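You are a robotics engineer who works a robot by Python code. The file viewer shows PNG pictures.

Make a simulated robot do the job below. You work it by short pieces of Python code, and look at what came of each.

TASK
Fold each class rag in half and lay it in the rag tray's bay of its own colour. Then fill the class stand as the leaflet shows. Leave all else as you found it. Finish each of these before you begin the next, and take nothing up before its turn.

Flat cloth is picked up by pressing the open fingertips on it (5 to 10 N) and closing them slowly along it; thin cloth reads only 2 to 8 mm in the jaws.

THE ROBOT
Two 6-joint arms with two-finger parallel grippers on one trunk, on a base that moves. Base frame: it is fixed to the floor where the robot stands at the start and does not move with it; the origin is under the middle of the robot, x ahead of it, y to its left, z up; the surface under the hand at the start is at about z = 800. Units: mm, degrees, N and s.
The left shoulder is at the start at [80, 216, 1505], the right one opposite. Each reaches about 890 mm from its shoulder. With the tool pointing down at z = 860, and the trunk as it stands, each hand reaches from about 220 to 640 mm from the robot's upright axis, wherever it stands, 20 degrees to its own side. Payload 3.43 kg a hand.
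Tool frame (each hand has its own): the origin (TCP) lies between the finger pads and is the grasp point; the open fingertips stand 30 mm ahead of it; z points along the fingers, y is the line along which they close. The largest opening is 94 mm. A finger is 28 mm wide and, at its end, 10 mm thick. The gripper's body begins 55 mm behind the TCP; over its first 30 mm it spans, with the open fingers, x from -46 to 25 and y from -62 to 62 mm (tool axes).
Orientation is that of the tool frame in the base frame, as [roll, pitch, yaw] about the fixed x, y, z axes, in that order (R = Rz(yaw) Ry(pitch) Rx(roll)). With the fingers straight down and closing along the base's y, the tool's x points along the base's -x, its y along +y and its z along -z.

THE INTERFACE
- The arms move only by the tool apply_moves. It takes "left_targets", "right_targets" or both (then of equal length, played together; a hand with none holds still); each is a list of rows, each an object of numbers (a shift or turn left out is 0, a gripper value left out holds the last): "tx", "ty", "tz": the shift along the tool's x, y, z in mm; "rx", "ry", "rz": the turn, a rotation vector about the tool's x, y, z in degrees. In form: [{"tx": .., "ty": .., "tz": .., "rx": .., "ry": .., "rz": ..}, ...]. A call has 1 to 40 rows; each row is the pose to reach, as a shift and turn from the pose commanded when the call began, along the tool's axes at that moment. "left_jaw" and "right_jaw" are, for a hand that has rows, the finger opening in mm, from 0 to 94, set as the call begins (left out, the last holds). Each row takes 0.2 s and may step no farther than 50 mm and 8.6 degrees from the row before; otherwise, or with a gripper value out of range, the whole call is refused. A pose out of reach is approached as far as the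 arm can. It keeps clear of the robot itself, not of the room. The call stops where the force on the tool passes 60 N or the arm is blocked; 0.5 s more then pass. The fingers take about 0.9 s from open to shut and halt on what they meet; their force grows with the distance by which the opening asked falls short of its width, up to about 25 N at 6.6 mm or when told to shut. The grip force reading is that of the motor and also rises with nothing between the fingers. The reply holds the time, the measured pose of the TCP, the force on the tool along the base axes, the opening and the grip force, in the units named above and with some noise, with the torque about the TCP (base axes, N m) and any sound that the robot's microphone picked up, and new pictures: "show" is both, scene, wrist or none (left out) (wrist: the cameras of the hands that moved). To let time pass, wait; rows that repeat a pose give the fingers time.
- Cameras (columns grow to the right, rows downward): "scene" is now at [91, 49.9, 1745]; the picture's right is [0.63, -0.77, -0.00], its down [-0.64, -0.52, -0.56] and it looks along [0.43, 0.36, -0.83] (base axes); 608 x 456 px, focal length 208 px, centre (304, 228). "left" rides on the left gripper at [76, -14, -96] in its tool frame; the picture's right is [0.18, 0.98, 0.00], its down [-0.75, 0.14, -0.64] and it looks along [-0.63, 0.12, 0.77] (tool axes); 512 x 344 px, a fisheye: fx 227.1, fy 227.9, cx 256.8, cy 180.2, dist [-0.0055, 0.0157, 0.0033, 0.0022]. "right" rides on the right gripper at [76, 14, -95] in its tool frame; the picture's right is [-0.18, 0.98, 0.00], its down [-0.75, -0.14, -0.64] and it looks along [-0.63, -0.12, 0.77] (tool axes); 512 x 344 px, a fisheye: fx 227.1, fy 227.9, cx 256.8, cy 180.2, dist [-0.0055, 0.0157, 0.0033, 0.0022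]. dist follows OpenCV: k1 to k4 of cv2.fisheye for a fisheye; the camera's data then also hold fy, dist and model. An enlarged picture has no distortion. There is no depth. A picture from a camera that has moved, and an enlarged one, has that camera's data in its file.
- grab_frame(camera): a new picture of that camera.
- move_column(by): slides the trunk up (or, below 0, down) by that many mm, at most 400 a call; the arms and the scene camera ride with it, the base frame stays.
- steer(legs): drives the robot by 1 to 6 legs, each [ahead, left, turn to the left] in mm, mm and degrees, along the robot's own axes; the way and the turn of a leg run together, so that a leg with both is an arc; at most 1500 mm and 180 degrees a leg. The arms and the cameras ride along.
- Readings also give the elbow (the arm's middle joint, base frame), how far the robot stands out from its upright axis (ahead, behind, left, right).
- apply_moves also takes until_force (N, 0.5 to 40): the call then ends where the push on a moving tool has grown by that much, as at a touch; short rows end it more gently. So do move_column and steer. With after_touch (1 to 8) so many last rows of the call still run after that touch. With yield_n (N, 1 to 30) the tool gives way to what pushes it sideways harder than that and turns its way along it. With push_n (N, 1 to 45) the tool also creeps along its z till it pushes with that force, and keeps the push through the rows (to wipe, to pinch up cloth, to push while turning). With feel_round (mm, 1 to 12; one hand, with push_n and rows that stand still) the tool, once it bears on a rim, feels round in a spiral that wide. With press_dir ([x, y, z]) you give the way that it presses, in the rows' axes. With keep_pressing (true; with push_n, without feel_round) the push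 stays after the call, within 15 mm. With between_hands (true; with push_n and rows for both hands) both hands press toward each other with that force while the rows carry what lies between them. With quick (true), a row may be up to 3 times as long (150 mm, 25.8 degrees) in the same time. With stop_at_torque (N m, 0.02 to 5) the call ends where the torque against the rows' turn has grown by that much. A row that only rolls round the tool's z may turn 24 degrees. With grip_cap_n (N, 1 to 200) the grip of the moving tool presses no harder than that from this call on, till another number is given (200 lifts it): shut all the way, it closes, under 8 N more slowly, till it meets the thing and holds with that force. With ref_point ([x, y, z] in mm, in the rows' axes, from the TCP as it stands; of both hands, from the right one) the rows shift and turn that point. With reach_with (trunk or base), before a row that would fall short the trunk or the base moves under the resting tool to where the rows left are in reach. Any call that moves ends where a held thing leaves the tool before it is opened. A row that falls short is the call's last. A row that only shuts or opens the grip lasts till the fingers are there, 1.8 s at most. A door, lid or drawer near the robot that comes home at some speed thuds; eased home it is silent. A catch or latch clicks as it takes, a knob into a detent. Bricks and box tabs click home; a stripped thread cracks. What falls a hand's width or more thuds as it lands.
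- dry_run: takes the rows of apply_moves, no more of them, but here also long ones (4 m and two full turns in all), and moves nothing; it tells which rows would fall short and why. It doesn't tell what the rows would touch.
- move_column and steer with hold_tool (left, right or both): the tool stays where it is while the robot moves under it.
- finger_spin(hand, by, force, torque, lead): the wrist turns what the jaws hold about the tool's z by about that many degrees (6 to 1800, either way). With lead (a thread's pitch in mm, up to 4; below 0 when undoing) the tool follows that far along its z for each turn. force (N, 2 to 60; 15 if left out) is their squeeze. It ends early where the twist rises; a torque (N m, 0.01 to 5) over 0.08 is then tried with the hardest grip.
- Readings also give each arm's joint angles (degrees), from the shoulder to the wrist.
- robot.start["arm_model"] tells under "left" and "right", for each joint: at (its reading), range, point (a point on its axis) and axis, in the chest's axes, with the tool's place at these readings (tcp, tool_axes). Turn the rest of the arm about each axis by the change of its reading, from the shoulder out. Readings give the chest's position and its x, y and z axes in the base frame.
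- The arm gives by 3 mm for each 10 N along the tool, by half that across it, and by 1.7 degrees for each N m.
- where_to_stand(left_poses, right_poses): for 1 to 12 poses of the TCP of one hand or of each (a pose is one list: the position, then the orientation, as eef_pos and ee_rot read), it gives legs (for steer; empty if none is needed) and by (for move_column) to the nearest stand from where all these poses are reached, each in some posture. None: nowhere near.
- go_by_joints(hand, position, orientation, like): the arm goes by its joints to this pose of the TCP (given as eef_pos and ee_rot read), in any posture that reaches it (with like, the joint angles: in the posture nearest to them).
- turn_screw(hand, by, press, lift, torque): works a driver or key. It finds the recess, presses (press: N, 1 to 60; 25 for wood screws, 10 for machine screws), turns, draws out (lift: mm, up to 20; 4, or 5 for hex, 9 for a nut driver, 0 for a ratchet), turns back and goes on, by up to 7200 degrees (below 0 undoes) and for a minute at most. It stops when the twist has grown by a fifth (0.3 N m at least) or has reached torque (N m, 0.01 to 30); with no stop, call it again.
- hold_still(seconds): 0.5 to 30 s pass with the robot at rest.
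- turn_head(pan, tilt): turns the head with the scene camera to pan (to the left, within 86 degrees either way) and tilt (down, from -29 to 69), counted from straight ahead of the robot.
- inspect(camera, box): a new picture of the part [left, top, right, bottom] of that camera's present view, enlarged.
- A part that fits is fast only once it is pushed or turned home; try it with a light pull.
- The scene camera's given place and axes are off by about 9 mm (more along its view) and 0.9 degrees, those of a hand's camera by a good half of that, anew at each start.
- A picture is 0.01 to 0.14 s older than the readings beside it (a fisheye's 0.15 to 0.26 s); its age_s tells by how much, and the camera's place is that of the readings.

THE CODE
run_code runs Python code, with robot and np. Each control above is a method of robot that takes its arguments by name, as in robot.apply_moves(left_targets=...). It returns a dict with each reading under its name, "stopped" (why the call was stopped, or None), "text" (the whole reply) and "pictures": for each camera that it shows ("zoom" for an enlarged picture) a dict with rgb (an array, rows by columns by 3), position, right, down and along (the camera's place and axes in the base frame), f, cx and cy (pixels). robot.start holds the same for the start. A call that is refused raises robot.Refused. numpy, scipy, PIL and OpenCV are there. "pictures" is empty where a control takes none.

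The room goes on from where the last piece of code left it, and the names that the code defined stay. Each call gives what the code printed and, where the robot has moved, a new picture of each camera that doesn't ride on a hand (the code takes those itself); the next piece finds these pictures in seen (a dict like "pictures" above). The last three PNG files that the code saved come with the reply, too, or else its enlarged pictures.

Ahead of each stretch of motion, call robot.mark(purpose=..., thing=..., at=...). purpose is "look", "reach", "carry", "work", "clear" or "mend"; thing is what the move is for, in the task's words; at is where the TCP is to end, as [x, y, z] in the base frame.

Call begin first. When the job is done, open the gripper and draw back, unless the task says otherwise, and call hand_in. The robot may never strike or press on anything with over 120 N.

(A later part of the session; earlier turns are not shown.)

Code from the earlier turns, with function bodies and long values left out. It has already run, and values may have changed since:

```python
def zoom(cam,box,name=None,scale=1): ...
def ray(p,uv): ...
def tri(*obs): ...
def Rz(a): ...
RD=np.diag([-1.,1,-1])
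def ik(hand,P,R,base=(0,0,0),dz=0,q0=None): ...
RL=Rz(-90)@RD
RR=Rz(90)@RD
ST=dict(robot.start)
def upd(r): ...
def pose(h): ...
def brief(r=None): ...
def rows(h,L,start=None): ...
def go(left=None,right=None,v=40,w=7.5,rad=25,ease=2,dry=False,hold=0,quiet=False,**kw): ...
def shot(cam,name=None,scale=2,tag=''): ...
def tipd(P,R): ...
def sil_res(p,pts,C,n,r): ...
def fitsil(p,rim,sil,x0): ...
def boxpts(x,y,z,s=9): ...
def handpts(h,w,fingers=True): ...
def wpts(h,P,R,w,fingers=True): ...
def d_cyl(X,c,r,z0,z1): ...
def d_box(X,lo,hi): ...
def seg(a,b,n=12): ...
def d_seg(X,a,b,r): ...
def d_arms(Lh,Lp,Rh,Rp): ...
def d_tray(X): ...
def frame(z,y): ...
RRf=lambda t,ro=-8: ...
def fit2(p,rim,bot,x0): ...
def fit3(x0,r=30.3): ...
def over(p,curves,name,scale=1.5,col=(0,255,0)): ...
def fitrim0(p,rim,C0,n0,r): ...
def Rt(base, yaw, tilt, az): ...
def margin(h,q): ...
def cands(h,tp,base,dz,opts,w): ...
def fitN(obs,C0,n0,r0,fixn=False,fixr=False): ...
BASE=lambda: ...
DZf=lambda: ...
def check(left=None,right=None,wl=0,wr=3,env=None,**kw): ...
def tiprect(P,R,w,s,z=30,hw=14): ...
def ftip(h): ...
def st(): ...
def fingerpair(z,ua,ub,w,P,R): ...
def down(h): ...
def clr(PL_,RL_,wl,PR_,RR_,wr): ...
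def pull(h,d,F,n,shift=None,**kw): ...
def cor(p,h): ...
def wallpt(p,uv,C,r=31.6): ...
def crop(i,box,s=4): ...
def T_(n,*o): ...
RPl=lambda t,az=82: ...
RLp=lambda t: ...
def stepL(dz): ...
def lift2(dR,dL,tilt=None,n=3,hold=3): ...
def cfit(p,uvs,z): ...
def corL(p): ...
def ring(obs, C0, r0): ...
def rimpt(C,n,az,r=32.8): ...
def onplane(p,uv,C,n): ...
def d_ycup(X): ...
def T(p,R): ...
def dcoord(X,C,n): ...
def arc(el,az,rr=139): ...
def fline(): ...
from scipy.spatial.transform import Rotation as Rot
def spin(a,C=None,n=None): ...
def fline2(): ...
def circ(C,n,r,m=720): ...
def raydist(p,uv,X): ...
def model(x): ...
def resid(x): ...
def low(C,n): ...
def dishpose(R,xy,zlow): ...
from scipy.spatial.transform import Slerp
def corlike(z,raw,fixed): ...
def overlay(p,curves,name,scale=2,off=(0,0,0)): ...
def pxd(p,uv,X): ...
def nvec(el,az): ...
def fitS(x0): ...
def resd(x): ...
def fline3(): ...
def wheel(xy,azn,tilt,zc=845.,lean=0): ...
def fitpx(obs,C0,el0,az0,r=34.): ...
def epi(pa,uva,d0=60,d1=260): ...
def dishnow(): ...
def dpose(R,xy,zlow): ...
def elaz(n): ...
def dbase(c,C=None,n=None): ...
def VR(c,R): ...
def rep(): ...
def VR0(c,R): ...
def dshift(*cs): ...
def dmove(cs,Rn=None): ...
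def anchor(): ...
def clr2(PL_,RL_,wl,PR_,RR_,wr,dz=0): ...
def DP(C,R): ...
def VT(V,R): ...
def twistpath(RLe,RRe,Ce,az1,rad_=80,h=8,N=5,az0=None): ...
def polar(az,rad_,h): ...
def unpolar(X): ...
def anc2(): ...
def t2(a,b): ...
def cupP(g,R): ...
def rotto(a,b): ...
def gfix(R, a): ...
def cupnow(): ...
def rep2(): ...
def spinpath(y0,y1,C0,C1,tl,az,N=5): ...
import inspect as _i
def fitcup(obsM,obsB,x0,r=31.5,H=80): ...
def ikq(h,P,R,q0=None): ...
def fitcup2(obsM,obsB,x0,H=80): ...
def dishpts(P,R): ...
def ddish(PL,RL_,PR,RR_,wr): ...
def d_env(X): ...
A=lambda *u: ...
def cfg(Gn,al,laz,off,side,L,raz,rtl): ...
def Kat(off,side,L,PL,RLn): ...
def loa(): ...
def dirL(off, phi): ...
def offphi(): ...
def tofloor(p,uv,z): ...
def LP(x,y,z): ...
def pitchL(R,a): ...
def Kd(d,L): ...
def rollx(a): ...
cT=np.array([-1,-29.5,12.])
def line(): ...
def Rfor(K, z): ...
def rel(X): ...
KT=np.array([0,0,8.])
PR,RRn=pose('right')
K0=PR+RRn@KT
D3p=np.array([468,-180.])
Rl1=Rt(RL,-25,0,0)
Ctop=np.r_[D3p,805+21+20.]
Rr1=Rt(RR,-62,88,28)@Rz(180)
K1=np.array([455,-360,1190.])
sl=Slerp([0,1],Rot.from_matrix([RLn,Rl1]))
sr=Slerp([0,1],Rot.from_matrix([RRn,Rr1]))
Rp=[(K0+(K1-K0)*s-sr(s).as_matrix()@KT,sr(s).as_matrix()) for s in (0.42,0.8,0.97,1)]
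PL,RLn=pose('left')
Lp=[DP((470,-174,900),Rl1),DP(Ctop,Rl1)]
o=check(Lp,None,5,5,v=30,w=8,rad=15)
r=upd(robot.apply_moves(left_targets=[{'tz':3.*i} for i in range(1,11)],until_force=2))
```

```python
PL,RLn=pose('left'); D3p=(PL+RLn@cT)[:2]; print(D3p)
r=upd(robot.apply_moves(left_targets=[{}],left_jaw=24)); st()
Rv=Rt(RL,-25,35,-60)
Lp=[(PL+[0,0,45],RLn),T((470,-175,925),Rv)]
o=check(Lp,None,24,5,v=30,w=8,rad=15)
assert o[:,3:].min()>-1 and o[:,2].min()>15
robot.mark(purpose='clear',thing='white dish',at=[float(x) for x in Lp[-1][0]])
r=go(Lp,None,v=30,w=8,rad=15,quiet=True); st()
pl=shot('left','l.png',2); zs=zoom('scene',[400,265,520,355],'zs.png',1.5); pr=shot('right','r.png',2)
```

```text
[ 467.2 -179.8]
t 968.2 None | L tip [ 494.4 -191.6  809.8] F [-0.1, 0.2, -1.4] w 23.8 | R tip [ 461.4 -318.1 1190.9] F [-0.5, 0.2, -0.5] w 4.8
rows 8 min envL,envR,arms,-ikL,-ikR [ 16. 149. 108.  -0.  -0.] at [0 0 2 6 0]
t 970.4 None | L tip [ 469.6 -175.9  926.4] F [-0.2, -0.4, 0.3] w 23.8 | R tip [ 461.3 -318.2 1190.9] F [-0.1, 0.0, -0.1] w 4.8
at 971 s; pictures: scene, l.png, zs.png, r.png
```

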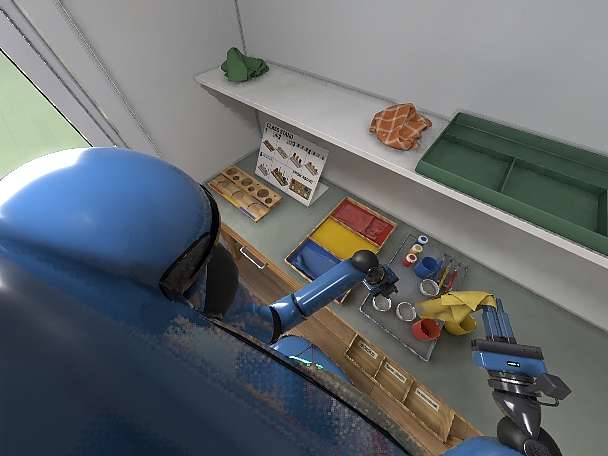

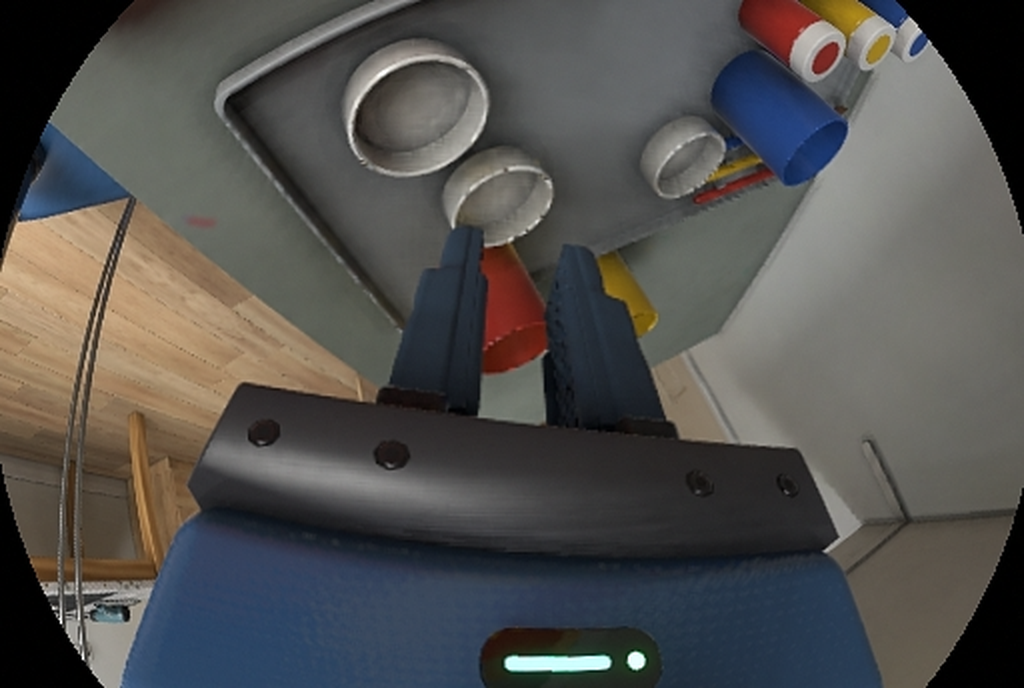

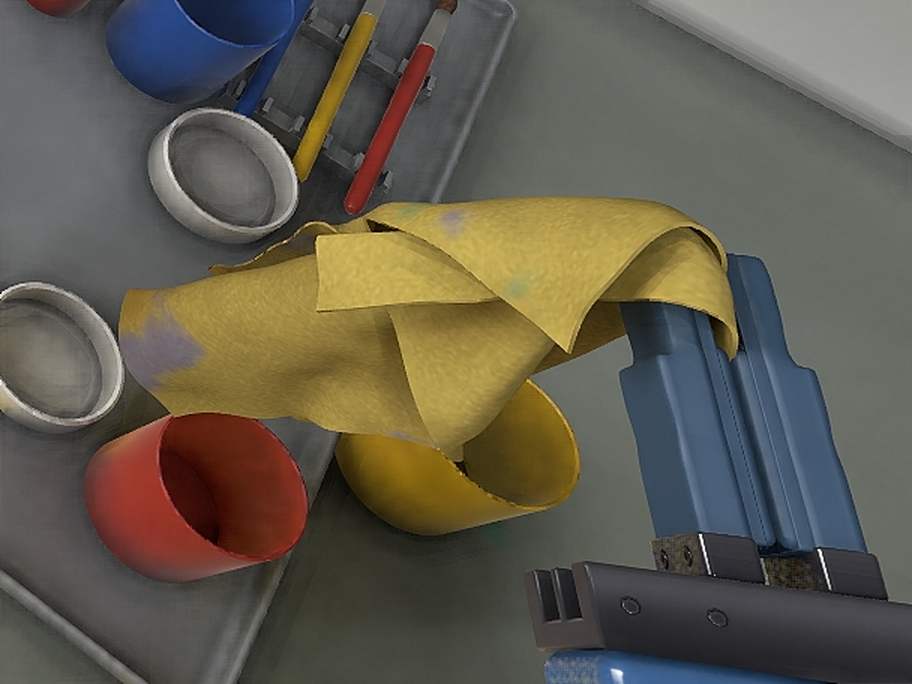

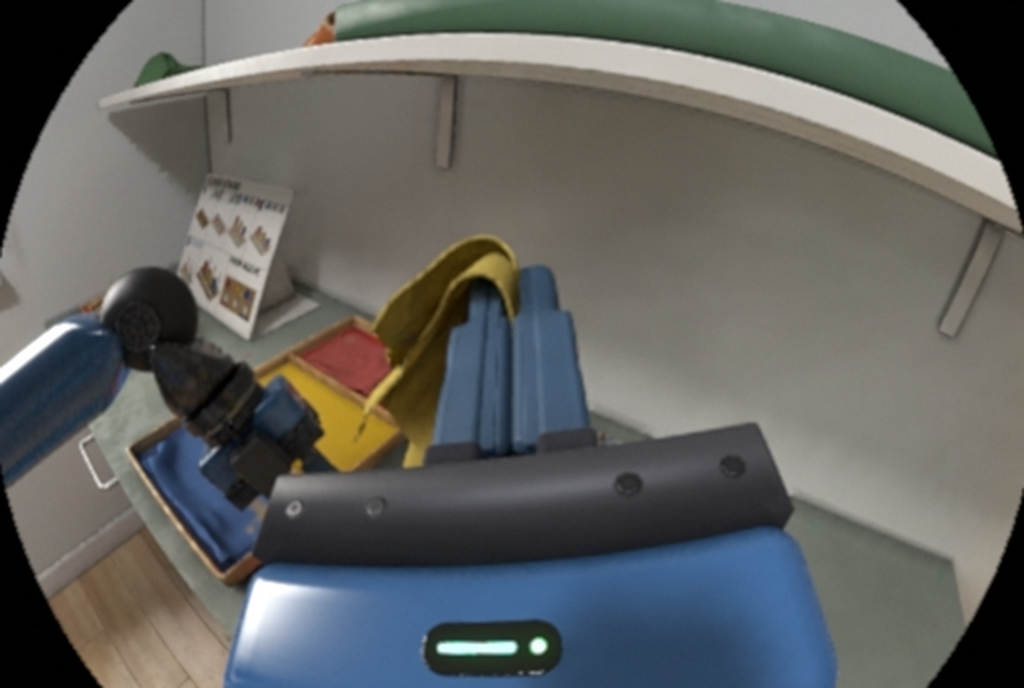

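```python
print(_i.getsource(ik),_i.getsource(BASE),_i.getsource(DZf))
def ikb(h,P,R,base,dz,q0=None):
    q,e,_=ik(h,P,R,base=base,dz=dz,q0=np.array([0,10,0,90,0,-80,-90. if h=='left' else -90.]) if q0 is None else q0); return q.round()[[0,1,3,4,5,6]].tolist(),round(float(e))
for bx in (2,45):
  for dz in (DZf(),DZf()-50):
    print(bx,dz,[ikb('left',*T(p,Rt(RL,0,t,0)),(bx,96,0),dz) for p,t in (((690,208,935),45),((560,208,828),40))],[ikb('right',*T(p,Rt(RR,0,t,0)),(bx,96,0),dz) for p,t in (((690,-2,935),45),((560,-2,828),40))])
```

```text
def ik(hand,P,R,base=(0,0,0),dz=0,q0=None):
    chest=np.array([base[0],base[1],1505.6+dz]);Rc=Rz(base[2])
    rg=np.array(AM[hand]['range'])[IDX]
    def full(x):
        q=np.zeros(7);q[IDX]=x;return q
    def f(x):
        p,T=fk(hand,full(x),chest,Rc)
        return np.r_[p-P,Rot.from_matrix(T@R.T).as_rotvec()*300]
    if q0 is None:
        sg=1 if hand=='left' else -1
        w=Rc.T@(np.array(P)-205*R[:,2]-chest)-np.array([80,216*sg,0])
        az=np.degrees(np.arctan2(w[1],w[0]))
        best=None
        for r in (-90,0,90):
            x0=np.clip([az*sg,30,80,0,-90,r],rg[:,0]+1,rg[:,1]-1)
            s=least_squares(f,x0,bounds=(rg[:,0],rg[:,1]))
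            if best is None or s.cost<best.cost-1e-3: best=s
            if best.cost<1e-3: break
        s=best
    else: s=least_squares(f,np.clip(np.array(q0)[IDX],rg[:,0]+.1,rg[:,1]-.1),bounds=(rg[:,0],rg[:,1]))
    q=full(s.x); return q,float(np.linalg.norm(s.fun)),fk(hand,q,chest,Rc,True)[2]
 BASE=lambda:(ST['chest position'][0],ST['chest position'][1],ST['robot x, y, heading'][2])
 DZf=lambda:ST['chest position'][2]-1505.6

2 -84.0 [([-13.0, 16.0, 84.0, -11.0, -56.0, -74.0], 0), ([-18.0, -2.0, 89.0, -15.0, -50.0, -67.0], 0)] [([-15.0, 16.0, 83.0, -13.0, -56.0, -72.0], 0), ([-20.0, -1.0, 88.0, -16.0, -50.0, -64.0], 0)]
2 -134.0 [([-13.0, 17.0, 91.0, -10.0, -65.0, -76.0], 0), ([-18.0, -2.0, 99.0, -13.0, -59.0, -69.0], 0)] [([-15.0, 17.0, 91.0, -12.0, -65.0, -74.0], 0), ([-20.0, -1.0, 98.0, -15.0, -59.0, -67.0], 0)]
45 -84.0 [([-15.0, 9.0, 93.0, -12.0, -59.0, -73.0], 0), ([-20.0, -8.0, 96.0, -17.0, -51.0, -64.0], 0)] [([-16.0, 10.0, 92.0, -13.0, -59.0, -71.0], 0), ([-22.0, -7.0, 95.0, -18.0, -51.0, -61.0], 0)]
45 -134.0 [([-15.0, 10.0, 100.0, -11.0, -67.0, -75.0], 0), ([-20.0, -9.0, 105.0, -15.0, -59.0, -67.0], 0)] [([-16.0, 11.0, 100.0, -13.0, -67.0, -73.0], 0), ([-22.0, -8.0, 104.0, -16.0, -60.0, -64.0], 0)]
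at 971 s; pictures: none, as the robot has not moved
```

```python
robot.mark(purpose='carry',thing='yellow rag',at=[float(x) for x in pose('right')[0]+[0,240,0]])
r=upd(robot.steer(legs=[[0,240,0]])); st(); print(ST['robot x, y, heading'],ST['chest position'])
zs=zoom('scene',[400,255,520,355],'zs.png',1.5)
```

```text
t 973.6 None | L tip [467.9  67.4 926. ] F [-0.3, 0.9, -0.1] w 23.8 | R tip [ 461.3  -76.5 1192. ] F [0.0, 0.1, -2.1] w 4.8
[-0.6, 88.6, 0.3] [-1.1, 90.8, 1422.6]
at 974 s; pictures: scene, zs.png
```

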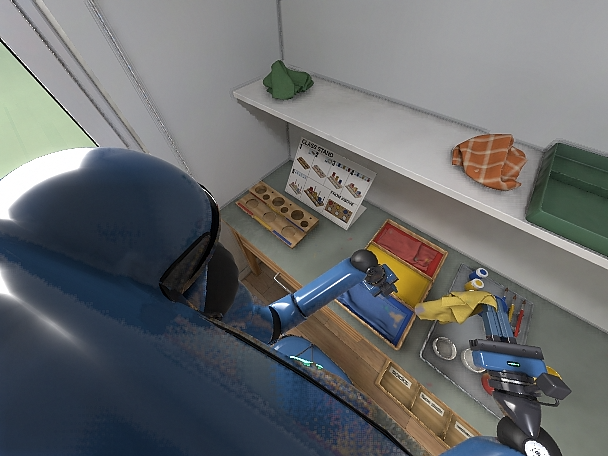

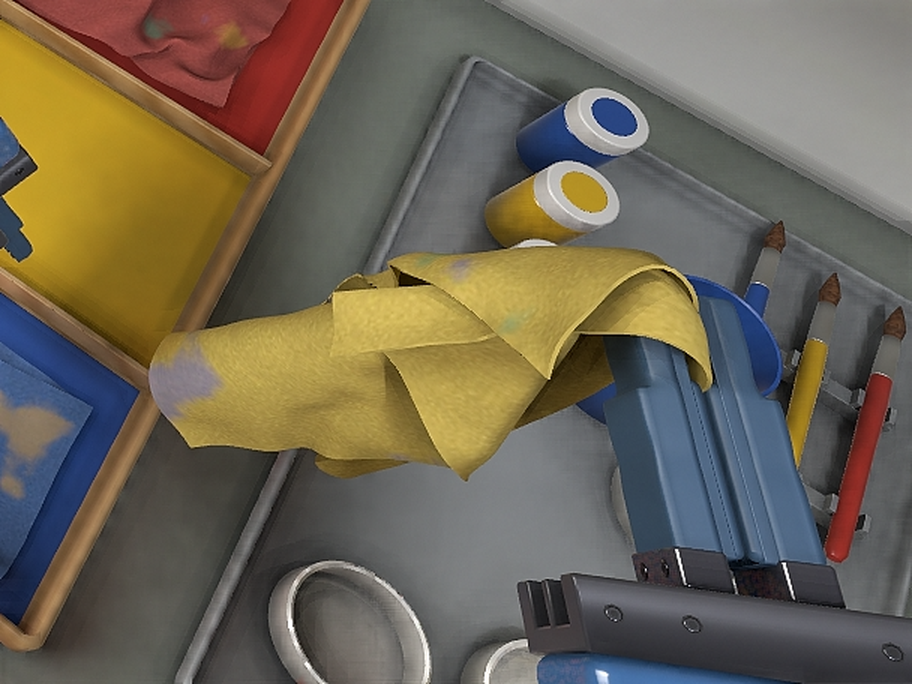

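```python
PL,RLn=pose('left'); PR,RRn=pose('right'); KT=np.array([0,0,8.])
def RTop(az,tl): return Rt(RD,az+180,tl,az)
Rr1=RTop(5,48); K1=np.array([530,10,1200.]); print(Rr1.round(2))
Rl1=Rt(RD,-30,86,-30); t1=np.array([415,85,968.])
sl=Slerp([0,1],Rot.from_matrix([RLn,Rl1])); sr=Slerp([0,1],Rot.from_matrix([RRn,Rr1])); K0=PR+RRn@KT; t0=ftip('left')
Lp=[T(t0+(t1-t0)*s+np.array([0,25,5])*np.sin(np.pi*s),sl(s).as_matrix()) for s in (0.33,0.66,1)]
Rp=[(K0+(K1-K0)*s-sr(s).as_matrix()@KT,sr(s).as_matrix()) for s in (0.25,0.6,1)]
for a,b in zip(Lp,Rp): print(ikq('left',*a),ikq('right',*b))
o=check(Lp,Rp,60,5,v=25,w=7.5,rad=20)
r=go(Lp,Rp,v=25,w=7.5,rad=20,dry=True)
```

```text
[[ 0.7  0.1  0.7]
 [ 0.1 -1.   0.1]
 [ 0.7 -0.  -0.7]]
(array([-12., -14.,   0., 114.,  39., -61., -87.]), 0.0) (array([  8., -21.,   0., 144.,  44., -48., 133.]), 0.0)
(array([-14., -24.,   0., 112.,  59., -34., -84.]), 0.0) (array([-10.,  -7.,   0., 146.,   5., -71., 172.]), 3.9)
(array([-38., -27.,   0., 106.,  47.,  11., -46.]), 0.0) (array([ -17.,   17.,    0.,  137.,   -9., -108.,  172.]), 77.4)
rows 14 min envL,envR,arms,-ikL,-ikR [ 65.  70. 146. -18. -77.] at [12 13 13 13 13]
dry 14 rows: left hand would fall short: row 13, 14 (row 13: the arm can't take that pose from this posture; short by 5.0 mm and 4.0 degrees; another posture of the arm reaches the last pose; with reach_with the robot looks for a place from which the rows are in reach)
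right hand would fall short: row 9, 10, 11, 12, 13, 14 (row 9: joint 3, 6 at its end (1 is at the shoulder); short by 3.0 mm and 1.0 degrees; another posture of the arm reaches the last pose; with reach_with the robot looks for a place from which the rows are in reach)
at 976 s; pictures: scene
```

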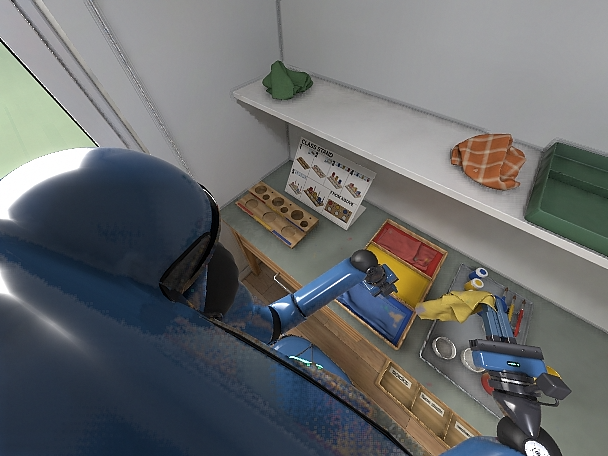

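```python
def RP(psi,tl,rho): return Rt(RD,psi,tl,psi)@Rz(rho)
zz=RRn[:,2]; psi0=np.degrees(np.arctan2(zz[1],zz[0])); tl0=np.degrees(np.arccos(-zz[2])); Q=RP(psi0,tl0,0).T@RRn; rho0=np.degrees(np.arctan2(Q[1,0],Q[0,0])); print(psi0,tl0,rho0)
K1=np.array([535,-10,1195.])
keys=[((490,-75,1185),(24,66,105)),((520,-62,1175),(14,50,35)),((535,-45,1175),(2,46,-40)),((538,-28,1185),(-14,48,-112)),(K1,(-30,52,-178))]
Rp=[(np.array(k,float)-RP(*a)@KT,RP(*a)) for k,a in keys]
Rl1=Rt(RD,-42,80,-42); t1=np.array([430,100,962.]); sl=Slerp([0,1],Rot.from_matrix([RLn,Rl1]))
Lp=[T(t0+(t1-t0)*s+np.array([0,25,5])*np.sin(np.pi*s),sl(s).as_matrix()) for s in (0.2,0.4,0.6,0.8,1)]
q=np.array(ST['right_joint angles'])
for a,b in zip(Lp,Rp):
    q,e=ikq('right',*b,q0=q); print(ikq('left',*a),q,e)
o=check(Lp,Rp,60,5,v=25,w=8,rad=20)
r=go(Lp,Rp,v=25,w=8,rad=20,dry=True)
```

```text
31.411394079546184 96.15024037621728 163.15716030984692
(array([-14.,  -7.,   0., 112.,  32., -73., -89.]), 0.0) [  8.  -6.   0. 145.  29. -78.  84.] 0.0
(array([ -9., -13.,   0., 113.,  43., -65., -87.]), 0.0) [ -4.   6.   0. 140.   7. -97.  30.] 0.0
(array([ -6., -18.,   0., 112.,  54., -56., -85.]), 0.0) [ -13.   12.    0.  136.   -9. -102.  -34.] 0.0
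(array([ -8., -22.,   0., 111.,  66., -43., -83.]), 0.0) [ -24.   15.    0.  132.  -28. -104.  -92.] 0.0
(array([-16., -25.,   0., 108.,  82., -26., -86.]), 0.0) [ -32.   19.    0.  125.  -47. -107. -145.] 0.0
rows 42 min envL,envR,arms,-ikL,-ikR [ 63.  59. 156.  -0.  -0.] at [41 37 41  1 37]
Traceback (most recent call last):
  File "code526", line 12, in <module>
    r=go(Lp,Rp,v=25,w=8,rad=20,dry=True)
  File "code8", line 57, in go
    r=robot.dry_run(**a); print('dry',len(pl[list(pl)[0]]),'rows:',r['text']); return r
Refused: the rows must be a list of 1 to 40 entries
at 976 s; pictures: none, as the robot has not moved
```

```python
keys[-1]=(K1,(-30,50,-170))
Rp=[(np.array(k,float)-RP(*a)@KT,RP(*a)) for k,a in keys]
o=check(Lp,Rp,60,5,v=25,w=12,rad=20)
assert o[:,3:].min()>-1 and o[:,2].min()>15 and o[:,:2].min()>15
r=go(Lp,Rp,v=25,w=12,rad=20,dry=True)
assert 'every row is in reach' in r['text']
robot.mark(purpose='reach',thing='lower edge of the yellow rag',at=[float(x) for x in Lp[-1][0]])
r=go(Lp,Rp,v=25,w=12,rad=20,quick=True,left_jaw=60,hold=2)
pl=shot('left','l.png',2); pr=shot('right','r.png',2); zs=zoom('scene',[390,220,510,310],'zs.png',1.5)
```

```text
rows 28 min envL,envR,arms,-ikL,-ikR [ 63.  58. 153.  -0.  -0.] at [27 25 27 26 22]
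dry 28 rows: right hand would fall short: row 17, 18, 19, 20, 21, 22, 23, 24, 25, 26, 27, 28 (row 17: joint 6 at its end (1 is at the shoulder); short by 3.0 mm and 142.0 degrees; another posture of the arm reaches the last pose; with reach_with the robot looks for a place from which the rows are in reach)
Traceback (most recent call last):
  File "code527", line 6, in <module>
    assert 'every row is in reach' in r['text']
           ^^^^^^^^^^^^^^^^^^^^^^^^^^^^^^^^^^^^
AssertionError
at 977 s; pictures: scene
```

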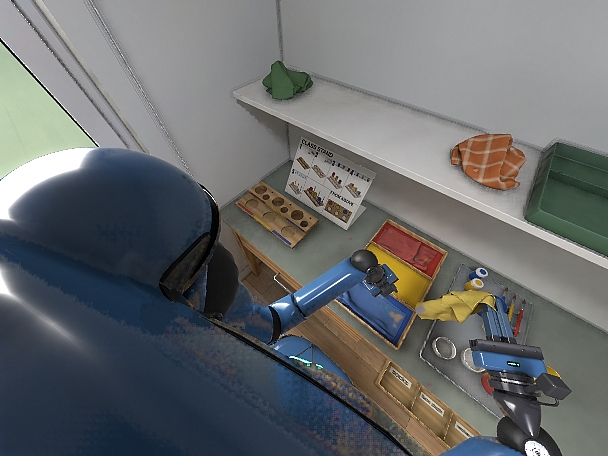

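```python
_rows0=rows
def rows(h,L):
    o=_rows0(h,L); prev=np.zeros(3)
    for d in o:
        v=np.array([d.get('rx',0),d.get('ry',0),d.get('rz',0)]); a=np.linalg.norm(v)
        if a>90:
            v2=v*(1-360/a)
            if np.linalg.norm(v2-prev)<np.linalg.norm(v-prev): v=v2
        d['rx'],d['ry'],d['rz']=[float(x) for x in v]; prev=v
    return o
r=go(Lp[:3],Rp[:3],v=25,w=12,rad=20,dry=True)
r=go(Lp,Rp,v=25,w=12,rad=20,dry=True)
```

```text
dry 19 rows: every row is in reach
dry 28 rows: right hand would fall short: row 27 (row 27: joint 5 at its end (1 is at the shoulder); short by 5.0 mm and 348.0 degrees; another posture of the arm reaches the last pose; with reach_with the robot looks for a place from which the rows are in reach)
at 977 s; pictures: scene
```

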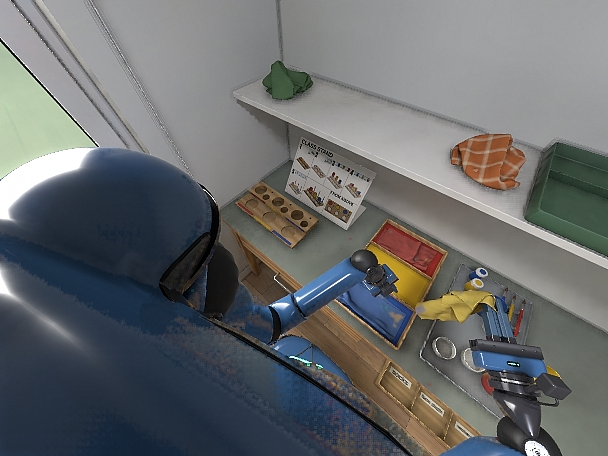

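```python
robot.mark(purpose='reach',thing='lower edge of the yellow rag',at=[float(x) for x in Lp[-1][0]])
r=go(Lp[:3],Rp[:3],v=25,w=12,rad=20,quick=True,left_jaw=60,ease=1,quiet=True); st()
assert not r['stopped'] and np.linalg.norm(pose('right')[0]-Rp[2][0])<8
r=go(Lp[3:],Rp[3:],v=25,w=12,rad=20,quick=True,hold=2)
pl=shot('left','l.png',2); pr=shot('right','r.png',2); zs=zoom('scene',[390,220,510,310],'zs.png',1.5)
```

```text
t 980.6 None | L tip [446.1 109.6 952.8] F [-0.1, 0.0, 0.4] w 59.7 | R tip [ 550.6  -45.7 1159. ] F [-0.1, 1.3, 0.3] w 4.6
t 983.6 stopped: None chest [  -1.    87.  1421.6]
  left [407.7 118.9 966.1] [178.8  79.7 137. ] F [0.1 0.3 0.4] w 59.7 g 0.0 q [-16. -26. 109.  81. -26. -85.]
  right [ 530.6   -7.9 1200.8] [-168.3  -48.8  -45.1] F [-0.4 -0.4  0.6] w 4.6 g 25.0 q [ -32.   20.  125.  -46. -109. -138.]
  > left joints allow a turn about the tool's z of: [80.0, -260.0]
  > right joints allow a turn about the tool's z of: [310.0, -30.0]
at 984 s; pictures: scene, l.png, r.png, zs.png
```

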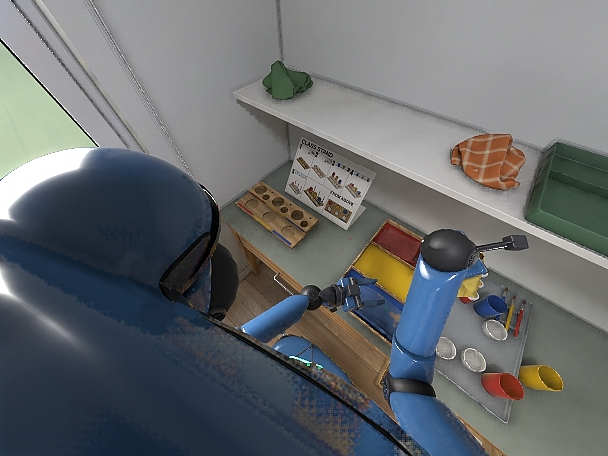

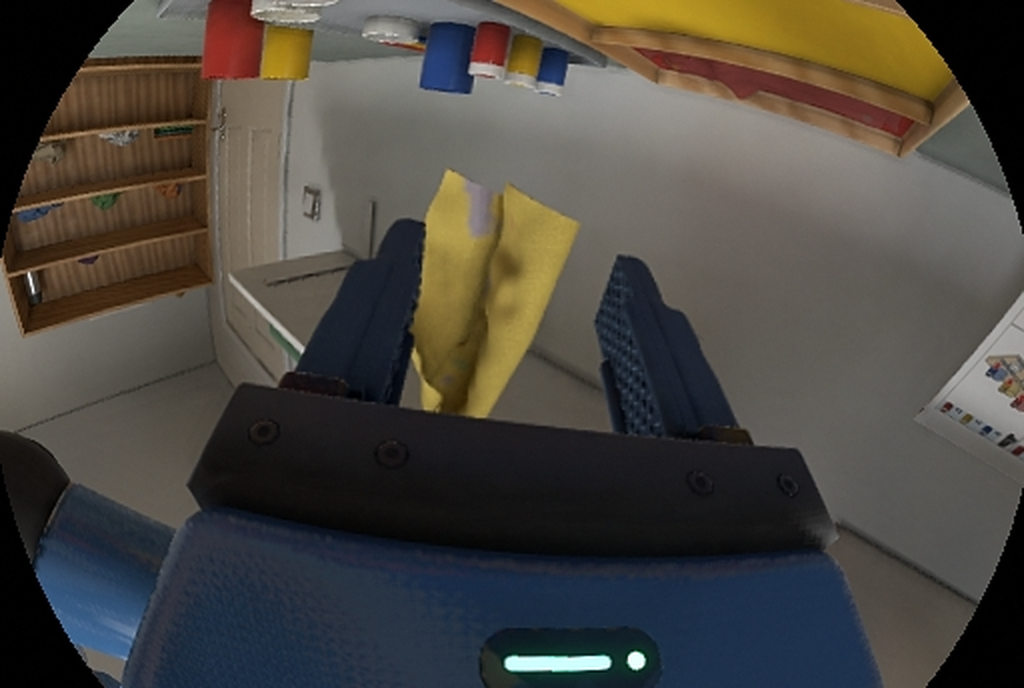

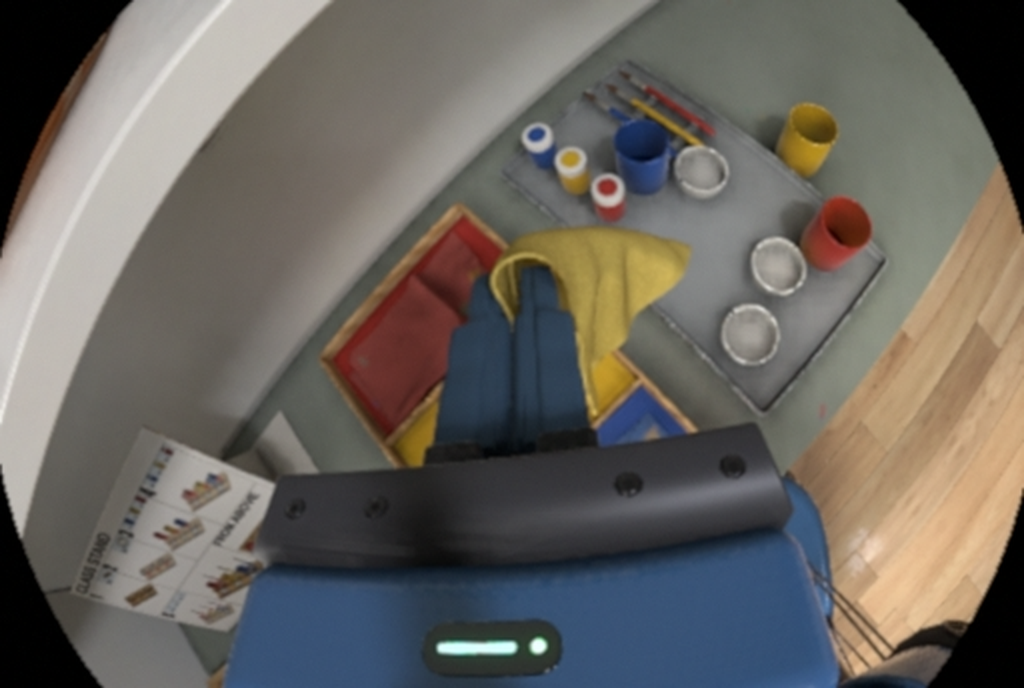

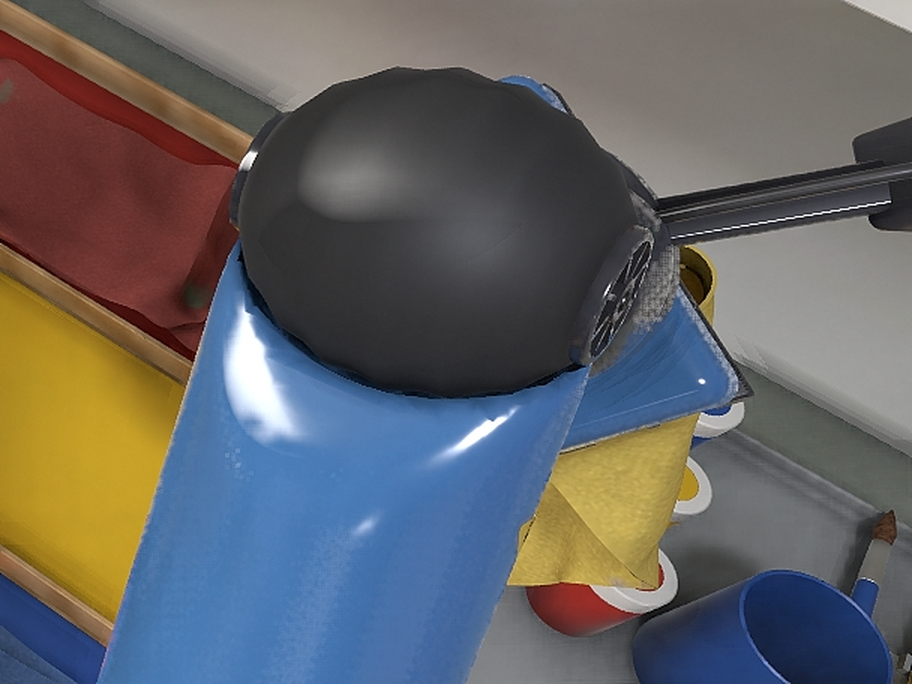

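```python
zl=zoom('left',[180,70,320,210],'zl.png',1.8); zlc=cor(zl,'left')
zr=zoom('right',[225,95,365,235],'zr.png',1.8); zrc=cor(zr,'right')
```

```text
at 987 s; pictures: zl.png, zr.png
```

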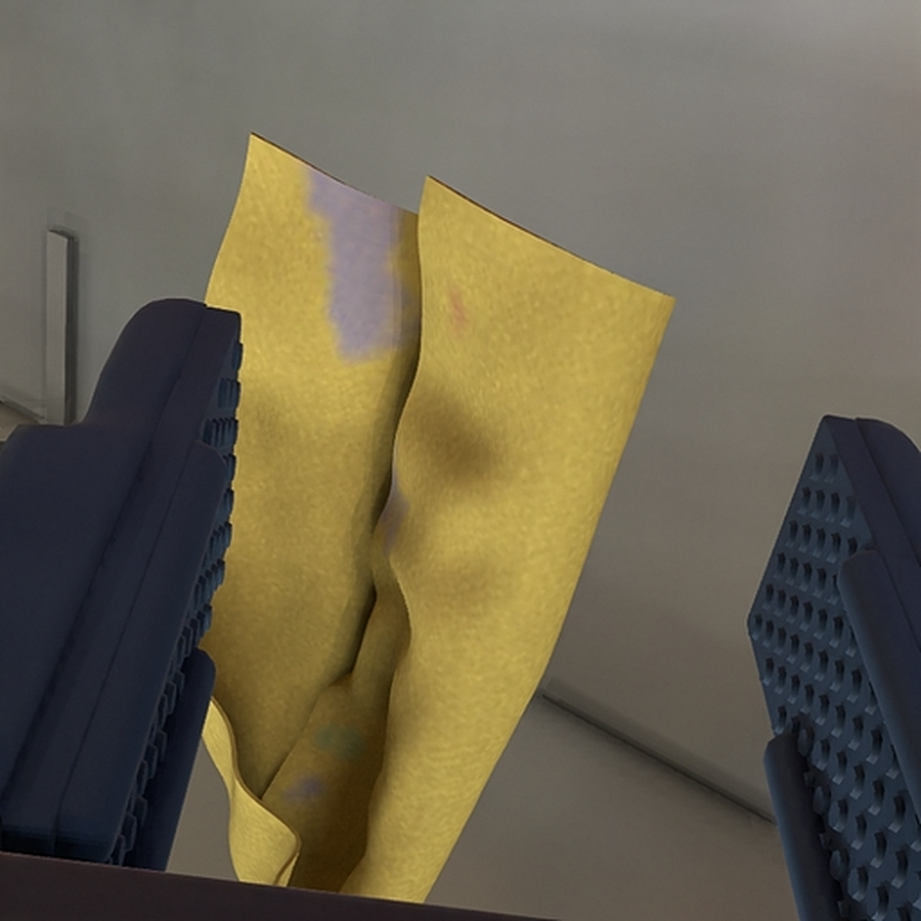

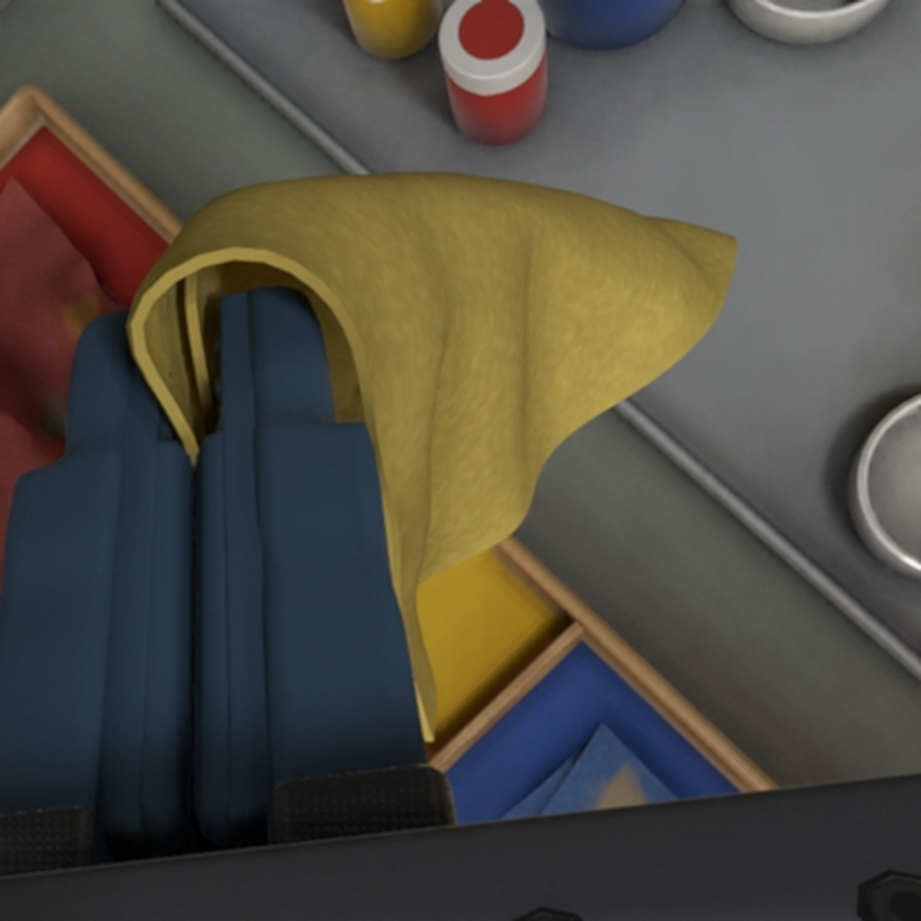

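```python
zl1=zlc
Rl1=Rt(RD,-78,80,-78); t1=np.array([545,105,965.])
Lp=[T(t1,Rl1)]; print(ikq('left',*Lp[0]))
o=check(Lp,None,80,5,v=30,w=8)
assert o[:,3:].min()>-1 and o[:,2].min()>15 and o[:,:2].min()>15
robot.mark(purpose='reach',thing='lower edge of the yellow rag',at=[float(x) for x in Lp[-1][0]])
r=go(Lp,None,v=30,w=8,left_jaw=80,quiet=True,hold=1); st()
pl=shot('left','l.png',2)
zl=zoom('left',[170,50,340,220],'zl.png',1.8); zlc=cor(zl,'left')
```

```text
(array([  4.,  11.,   0.,  73.,  81., -81., -94.]), 0.0)
rows 7 min envL,envR,arms,-ikL,-ikR [ 62.  59. 160.  -0.  -0.] at [0 0 0 4 0]
t 989.0 None | L tip [546.6 105.9 965.5] F [0.1, 0.0, -0.5] w 79.8 | R tip [ 550.3  -18.1 1180.7] F [0.4, 0.5, -0.5] w 4.6
at 989 s; pictures: scene, l.png, zl.png
```

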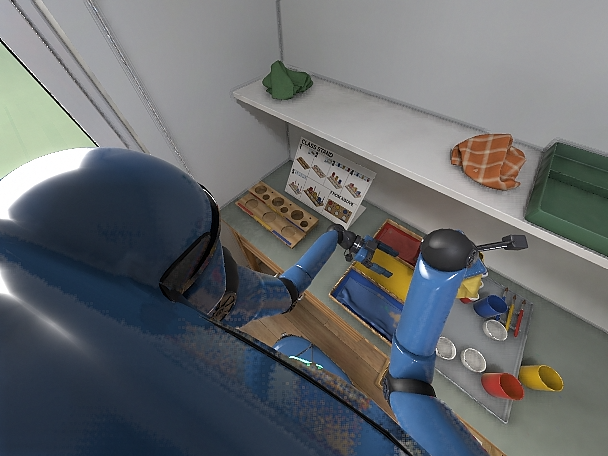

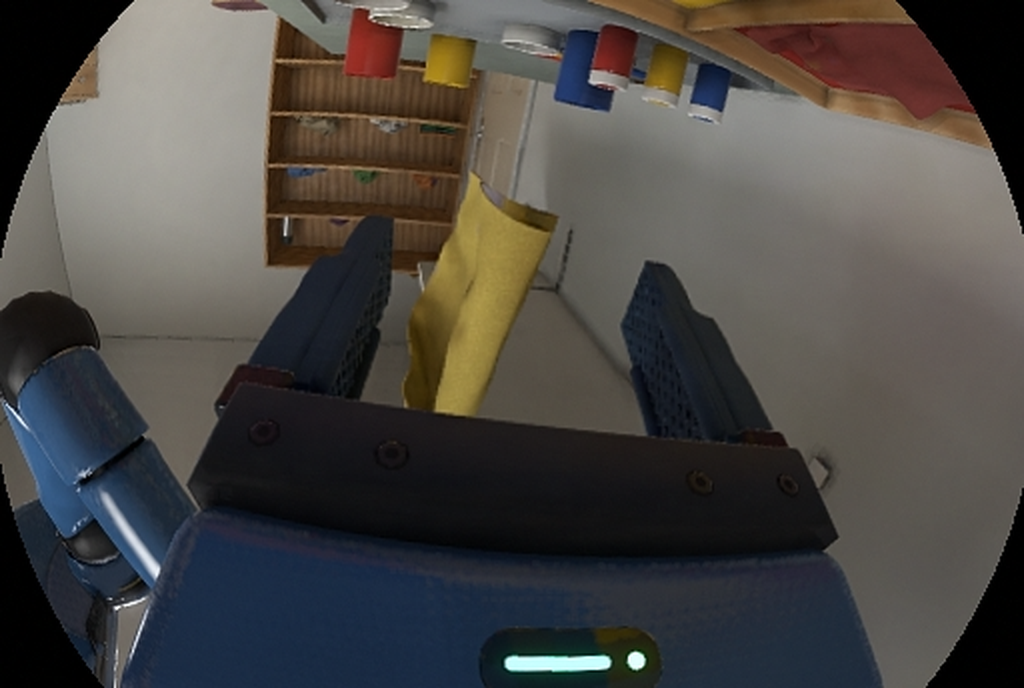

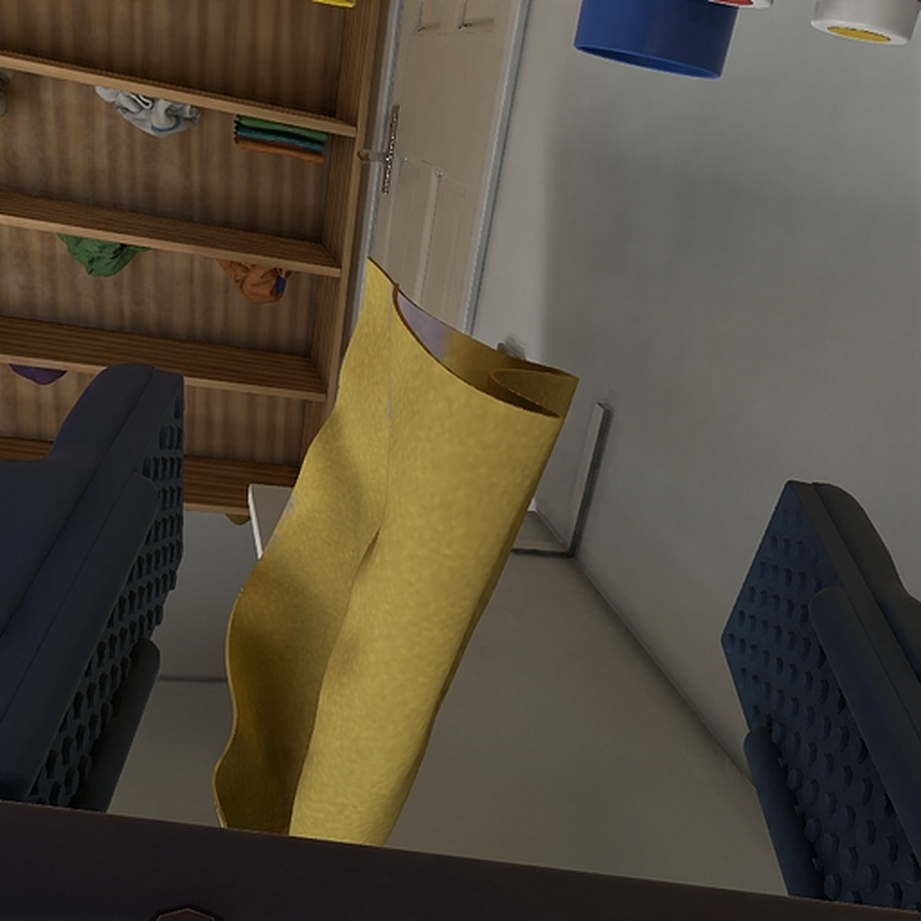

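```python
for nm,a,b in (('A',(250,133),(370,258)),('B',(428,177),(395,287)),('F1',(675,298),(558,416))):
    print(nm,tri((zl1,A(*a)),(zlc,A(*b))))
for nm,uv in (('F2',(492,376)),('F3',(578,379)),('m',(450,368))):
    d=ray(zlc,A(*uv)); o_=np.array(zlc['position']); print(nm,[(o_+t*d).round().tolist() for t in (220,240,260,280,300)])
z2=zoom('left',[225,80,290,125],'z2.png',1.8); z2c=cor(z2,'left')
```

```text
A (array([ 564. , -100.8,  958.7]), [0.3349385642521649, 0.3349385642521244])
B (array([560.1, -35.6, 955.7]), [0.12516105270201114, 0.12516105270203728])
F1 (array([589.5,  17. , 969.3]), [0.13727761753735934, 0.13727761753732662])
F2 [[570.0, 27.0, 960.0], [576.0, 9.0, 964.0], [581.0, -10.0, 968.0], [587.0, -29.0, 972.0], [593.0, -48.0, 976.0]]
F3 [[586.0, 32.0, 958.0], [593.0, 14.0, 961.0], [600.0, -4.0, 965.0], [608.0, -23.0, 969.0], [615.0, -41.0, 973.0]]
m [[562.0, 25.0, 961.0], [566.0, 6.0, 965.0], [571.0, -13.0, 968.0], [576.0, -32.0, 972.0], [581.0, -51.0, 976.0]]
at 989 s; pictures: z2.png
```

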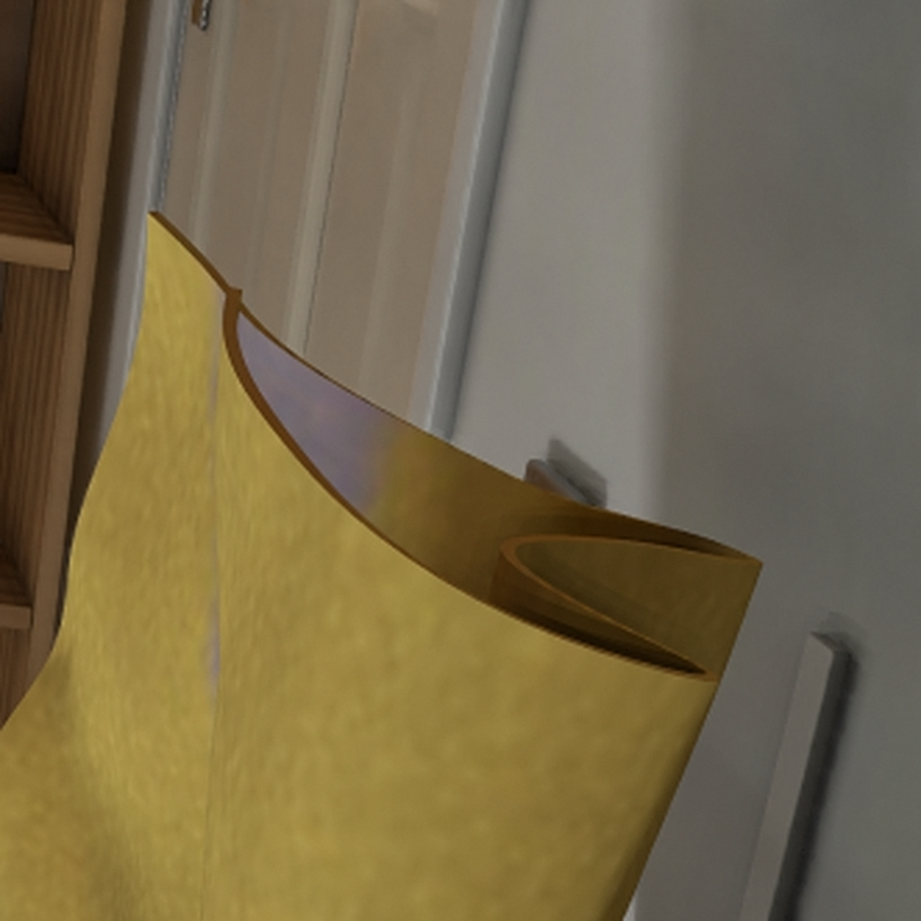

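```python
F1=np.array([589.5,17,969.3])
Rg=Rt(RD,-97,80,-97)
Lp=[T(F1-30*Rg[:,2]+[0,0,3],Rg),T(F1+12*Rg[:,2]+[-2,0,3],Rg)]; print(ikq('left',*Lp[-1]))
o=check(Lp,None,30,5,v=16,w=8,rad=10)
assert o[:,3:].min()>-1 and o[:,2].min()>15 and o[:,:2].min()>15
robot.mark(purpose='reach',thing='edge of the yellow rag',at=[float(x) for x in Lp[-1][0]])
r=go(Lp,None,v=16,w=8,rad=10,left_jaw=30,quiet=True); st()
zl=zoom('left',[190,80,330,220],'zl.png',1.8); zlc=cor(zl,'left')
```

```text
(array([  -8.,   40.,    0.,   26.,   81.,  -86., -113.]), 0.0)
rows 10 min envL,envR,arms,-ikL,-ikR [ 66.  59. 140.  -0.  -0.] at [0 0 9 8 0]
t 991.2 None | L tip [586.4   2.8 971.9] F [-0.9, -0.2, 0.1] w 29.7 | R tip [ 550.2  -18.2 1180.8] F [-0.7, -0.8, -0.6] w 4.6
at 991 s; pictures: scene, zl.png
```

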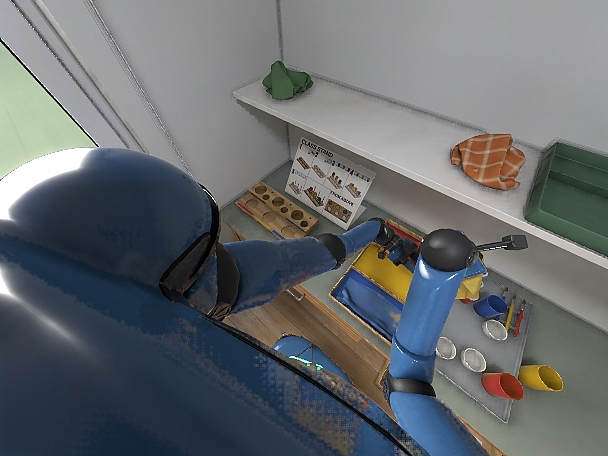

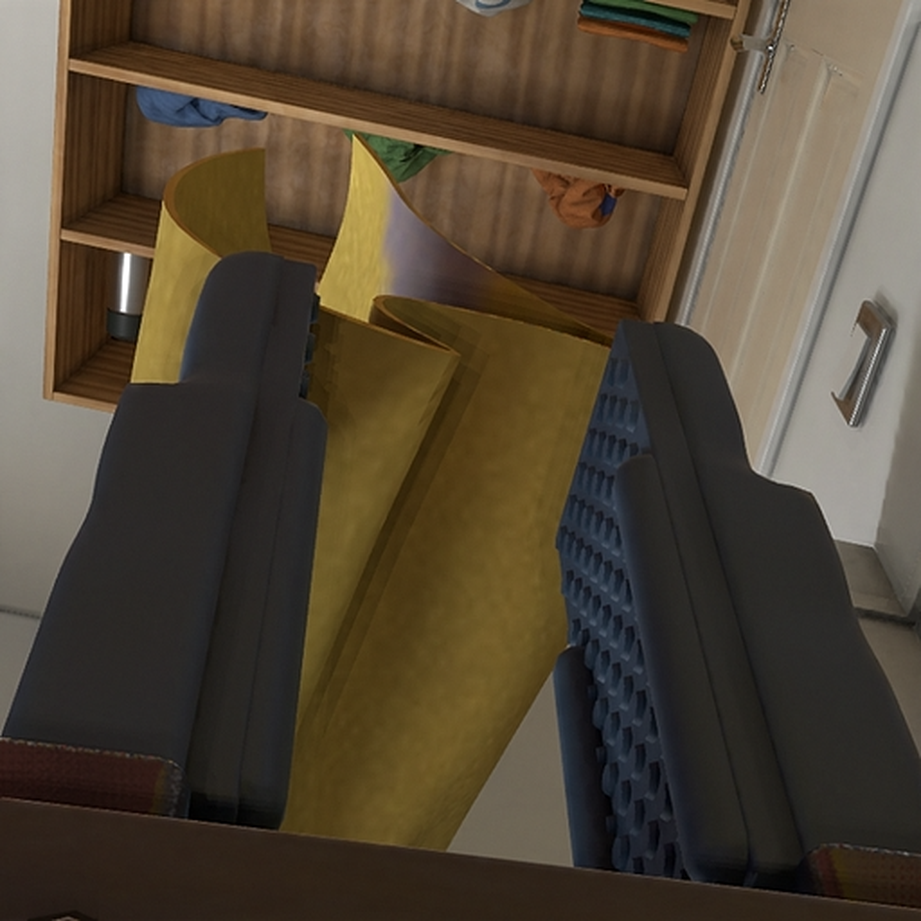

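```python
PL,RLn=pose('left'); d=RLn.T@ray(zlc,A(458,353)); o_=RLn.T@(np.array(zlc['position'])-PL)
print([(o_+d*(x-o_[0])/d[0]).round() for x in (-5,0,5,10)], RLn.T@(F1-PL))
X=o_+d*(3-o_[0])/d[0]; dz=float(np.clip(X[2]-17,0,12))
r=upd(robot.apply_moves(left_targets=[{'tz':dz},{'tz':dz},{'tz':dz}],left_jaw=0,grip_cap_n=20)); r=upd(robot.hold_still(seconds=0.5)); st(); print(dz,r['left_grip_force'])
zl=zoom('left',[190,80,330,220],'zl.png',1.8)
```

```text
[array([-5.,  3., 61.]), array([ 0.,  2., 51.]), array([ 5.,  0., 41.]), array([10., -1., 30.])] [ 5.1  1.3 16.2]
t 993.8 None | L tip [583.8  -9.  967.6] F [-0.2, 0.2, -0.8] w 0.0 | R tip [ 550.3  -18.  1180.8] F [-0.3, -0.8, 0.4] w 4.6
12.0 0.0
at 994 s; pictures: scene, zl.png
```

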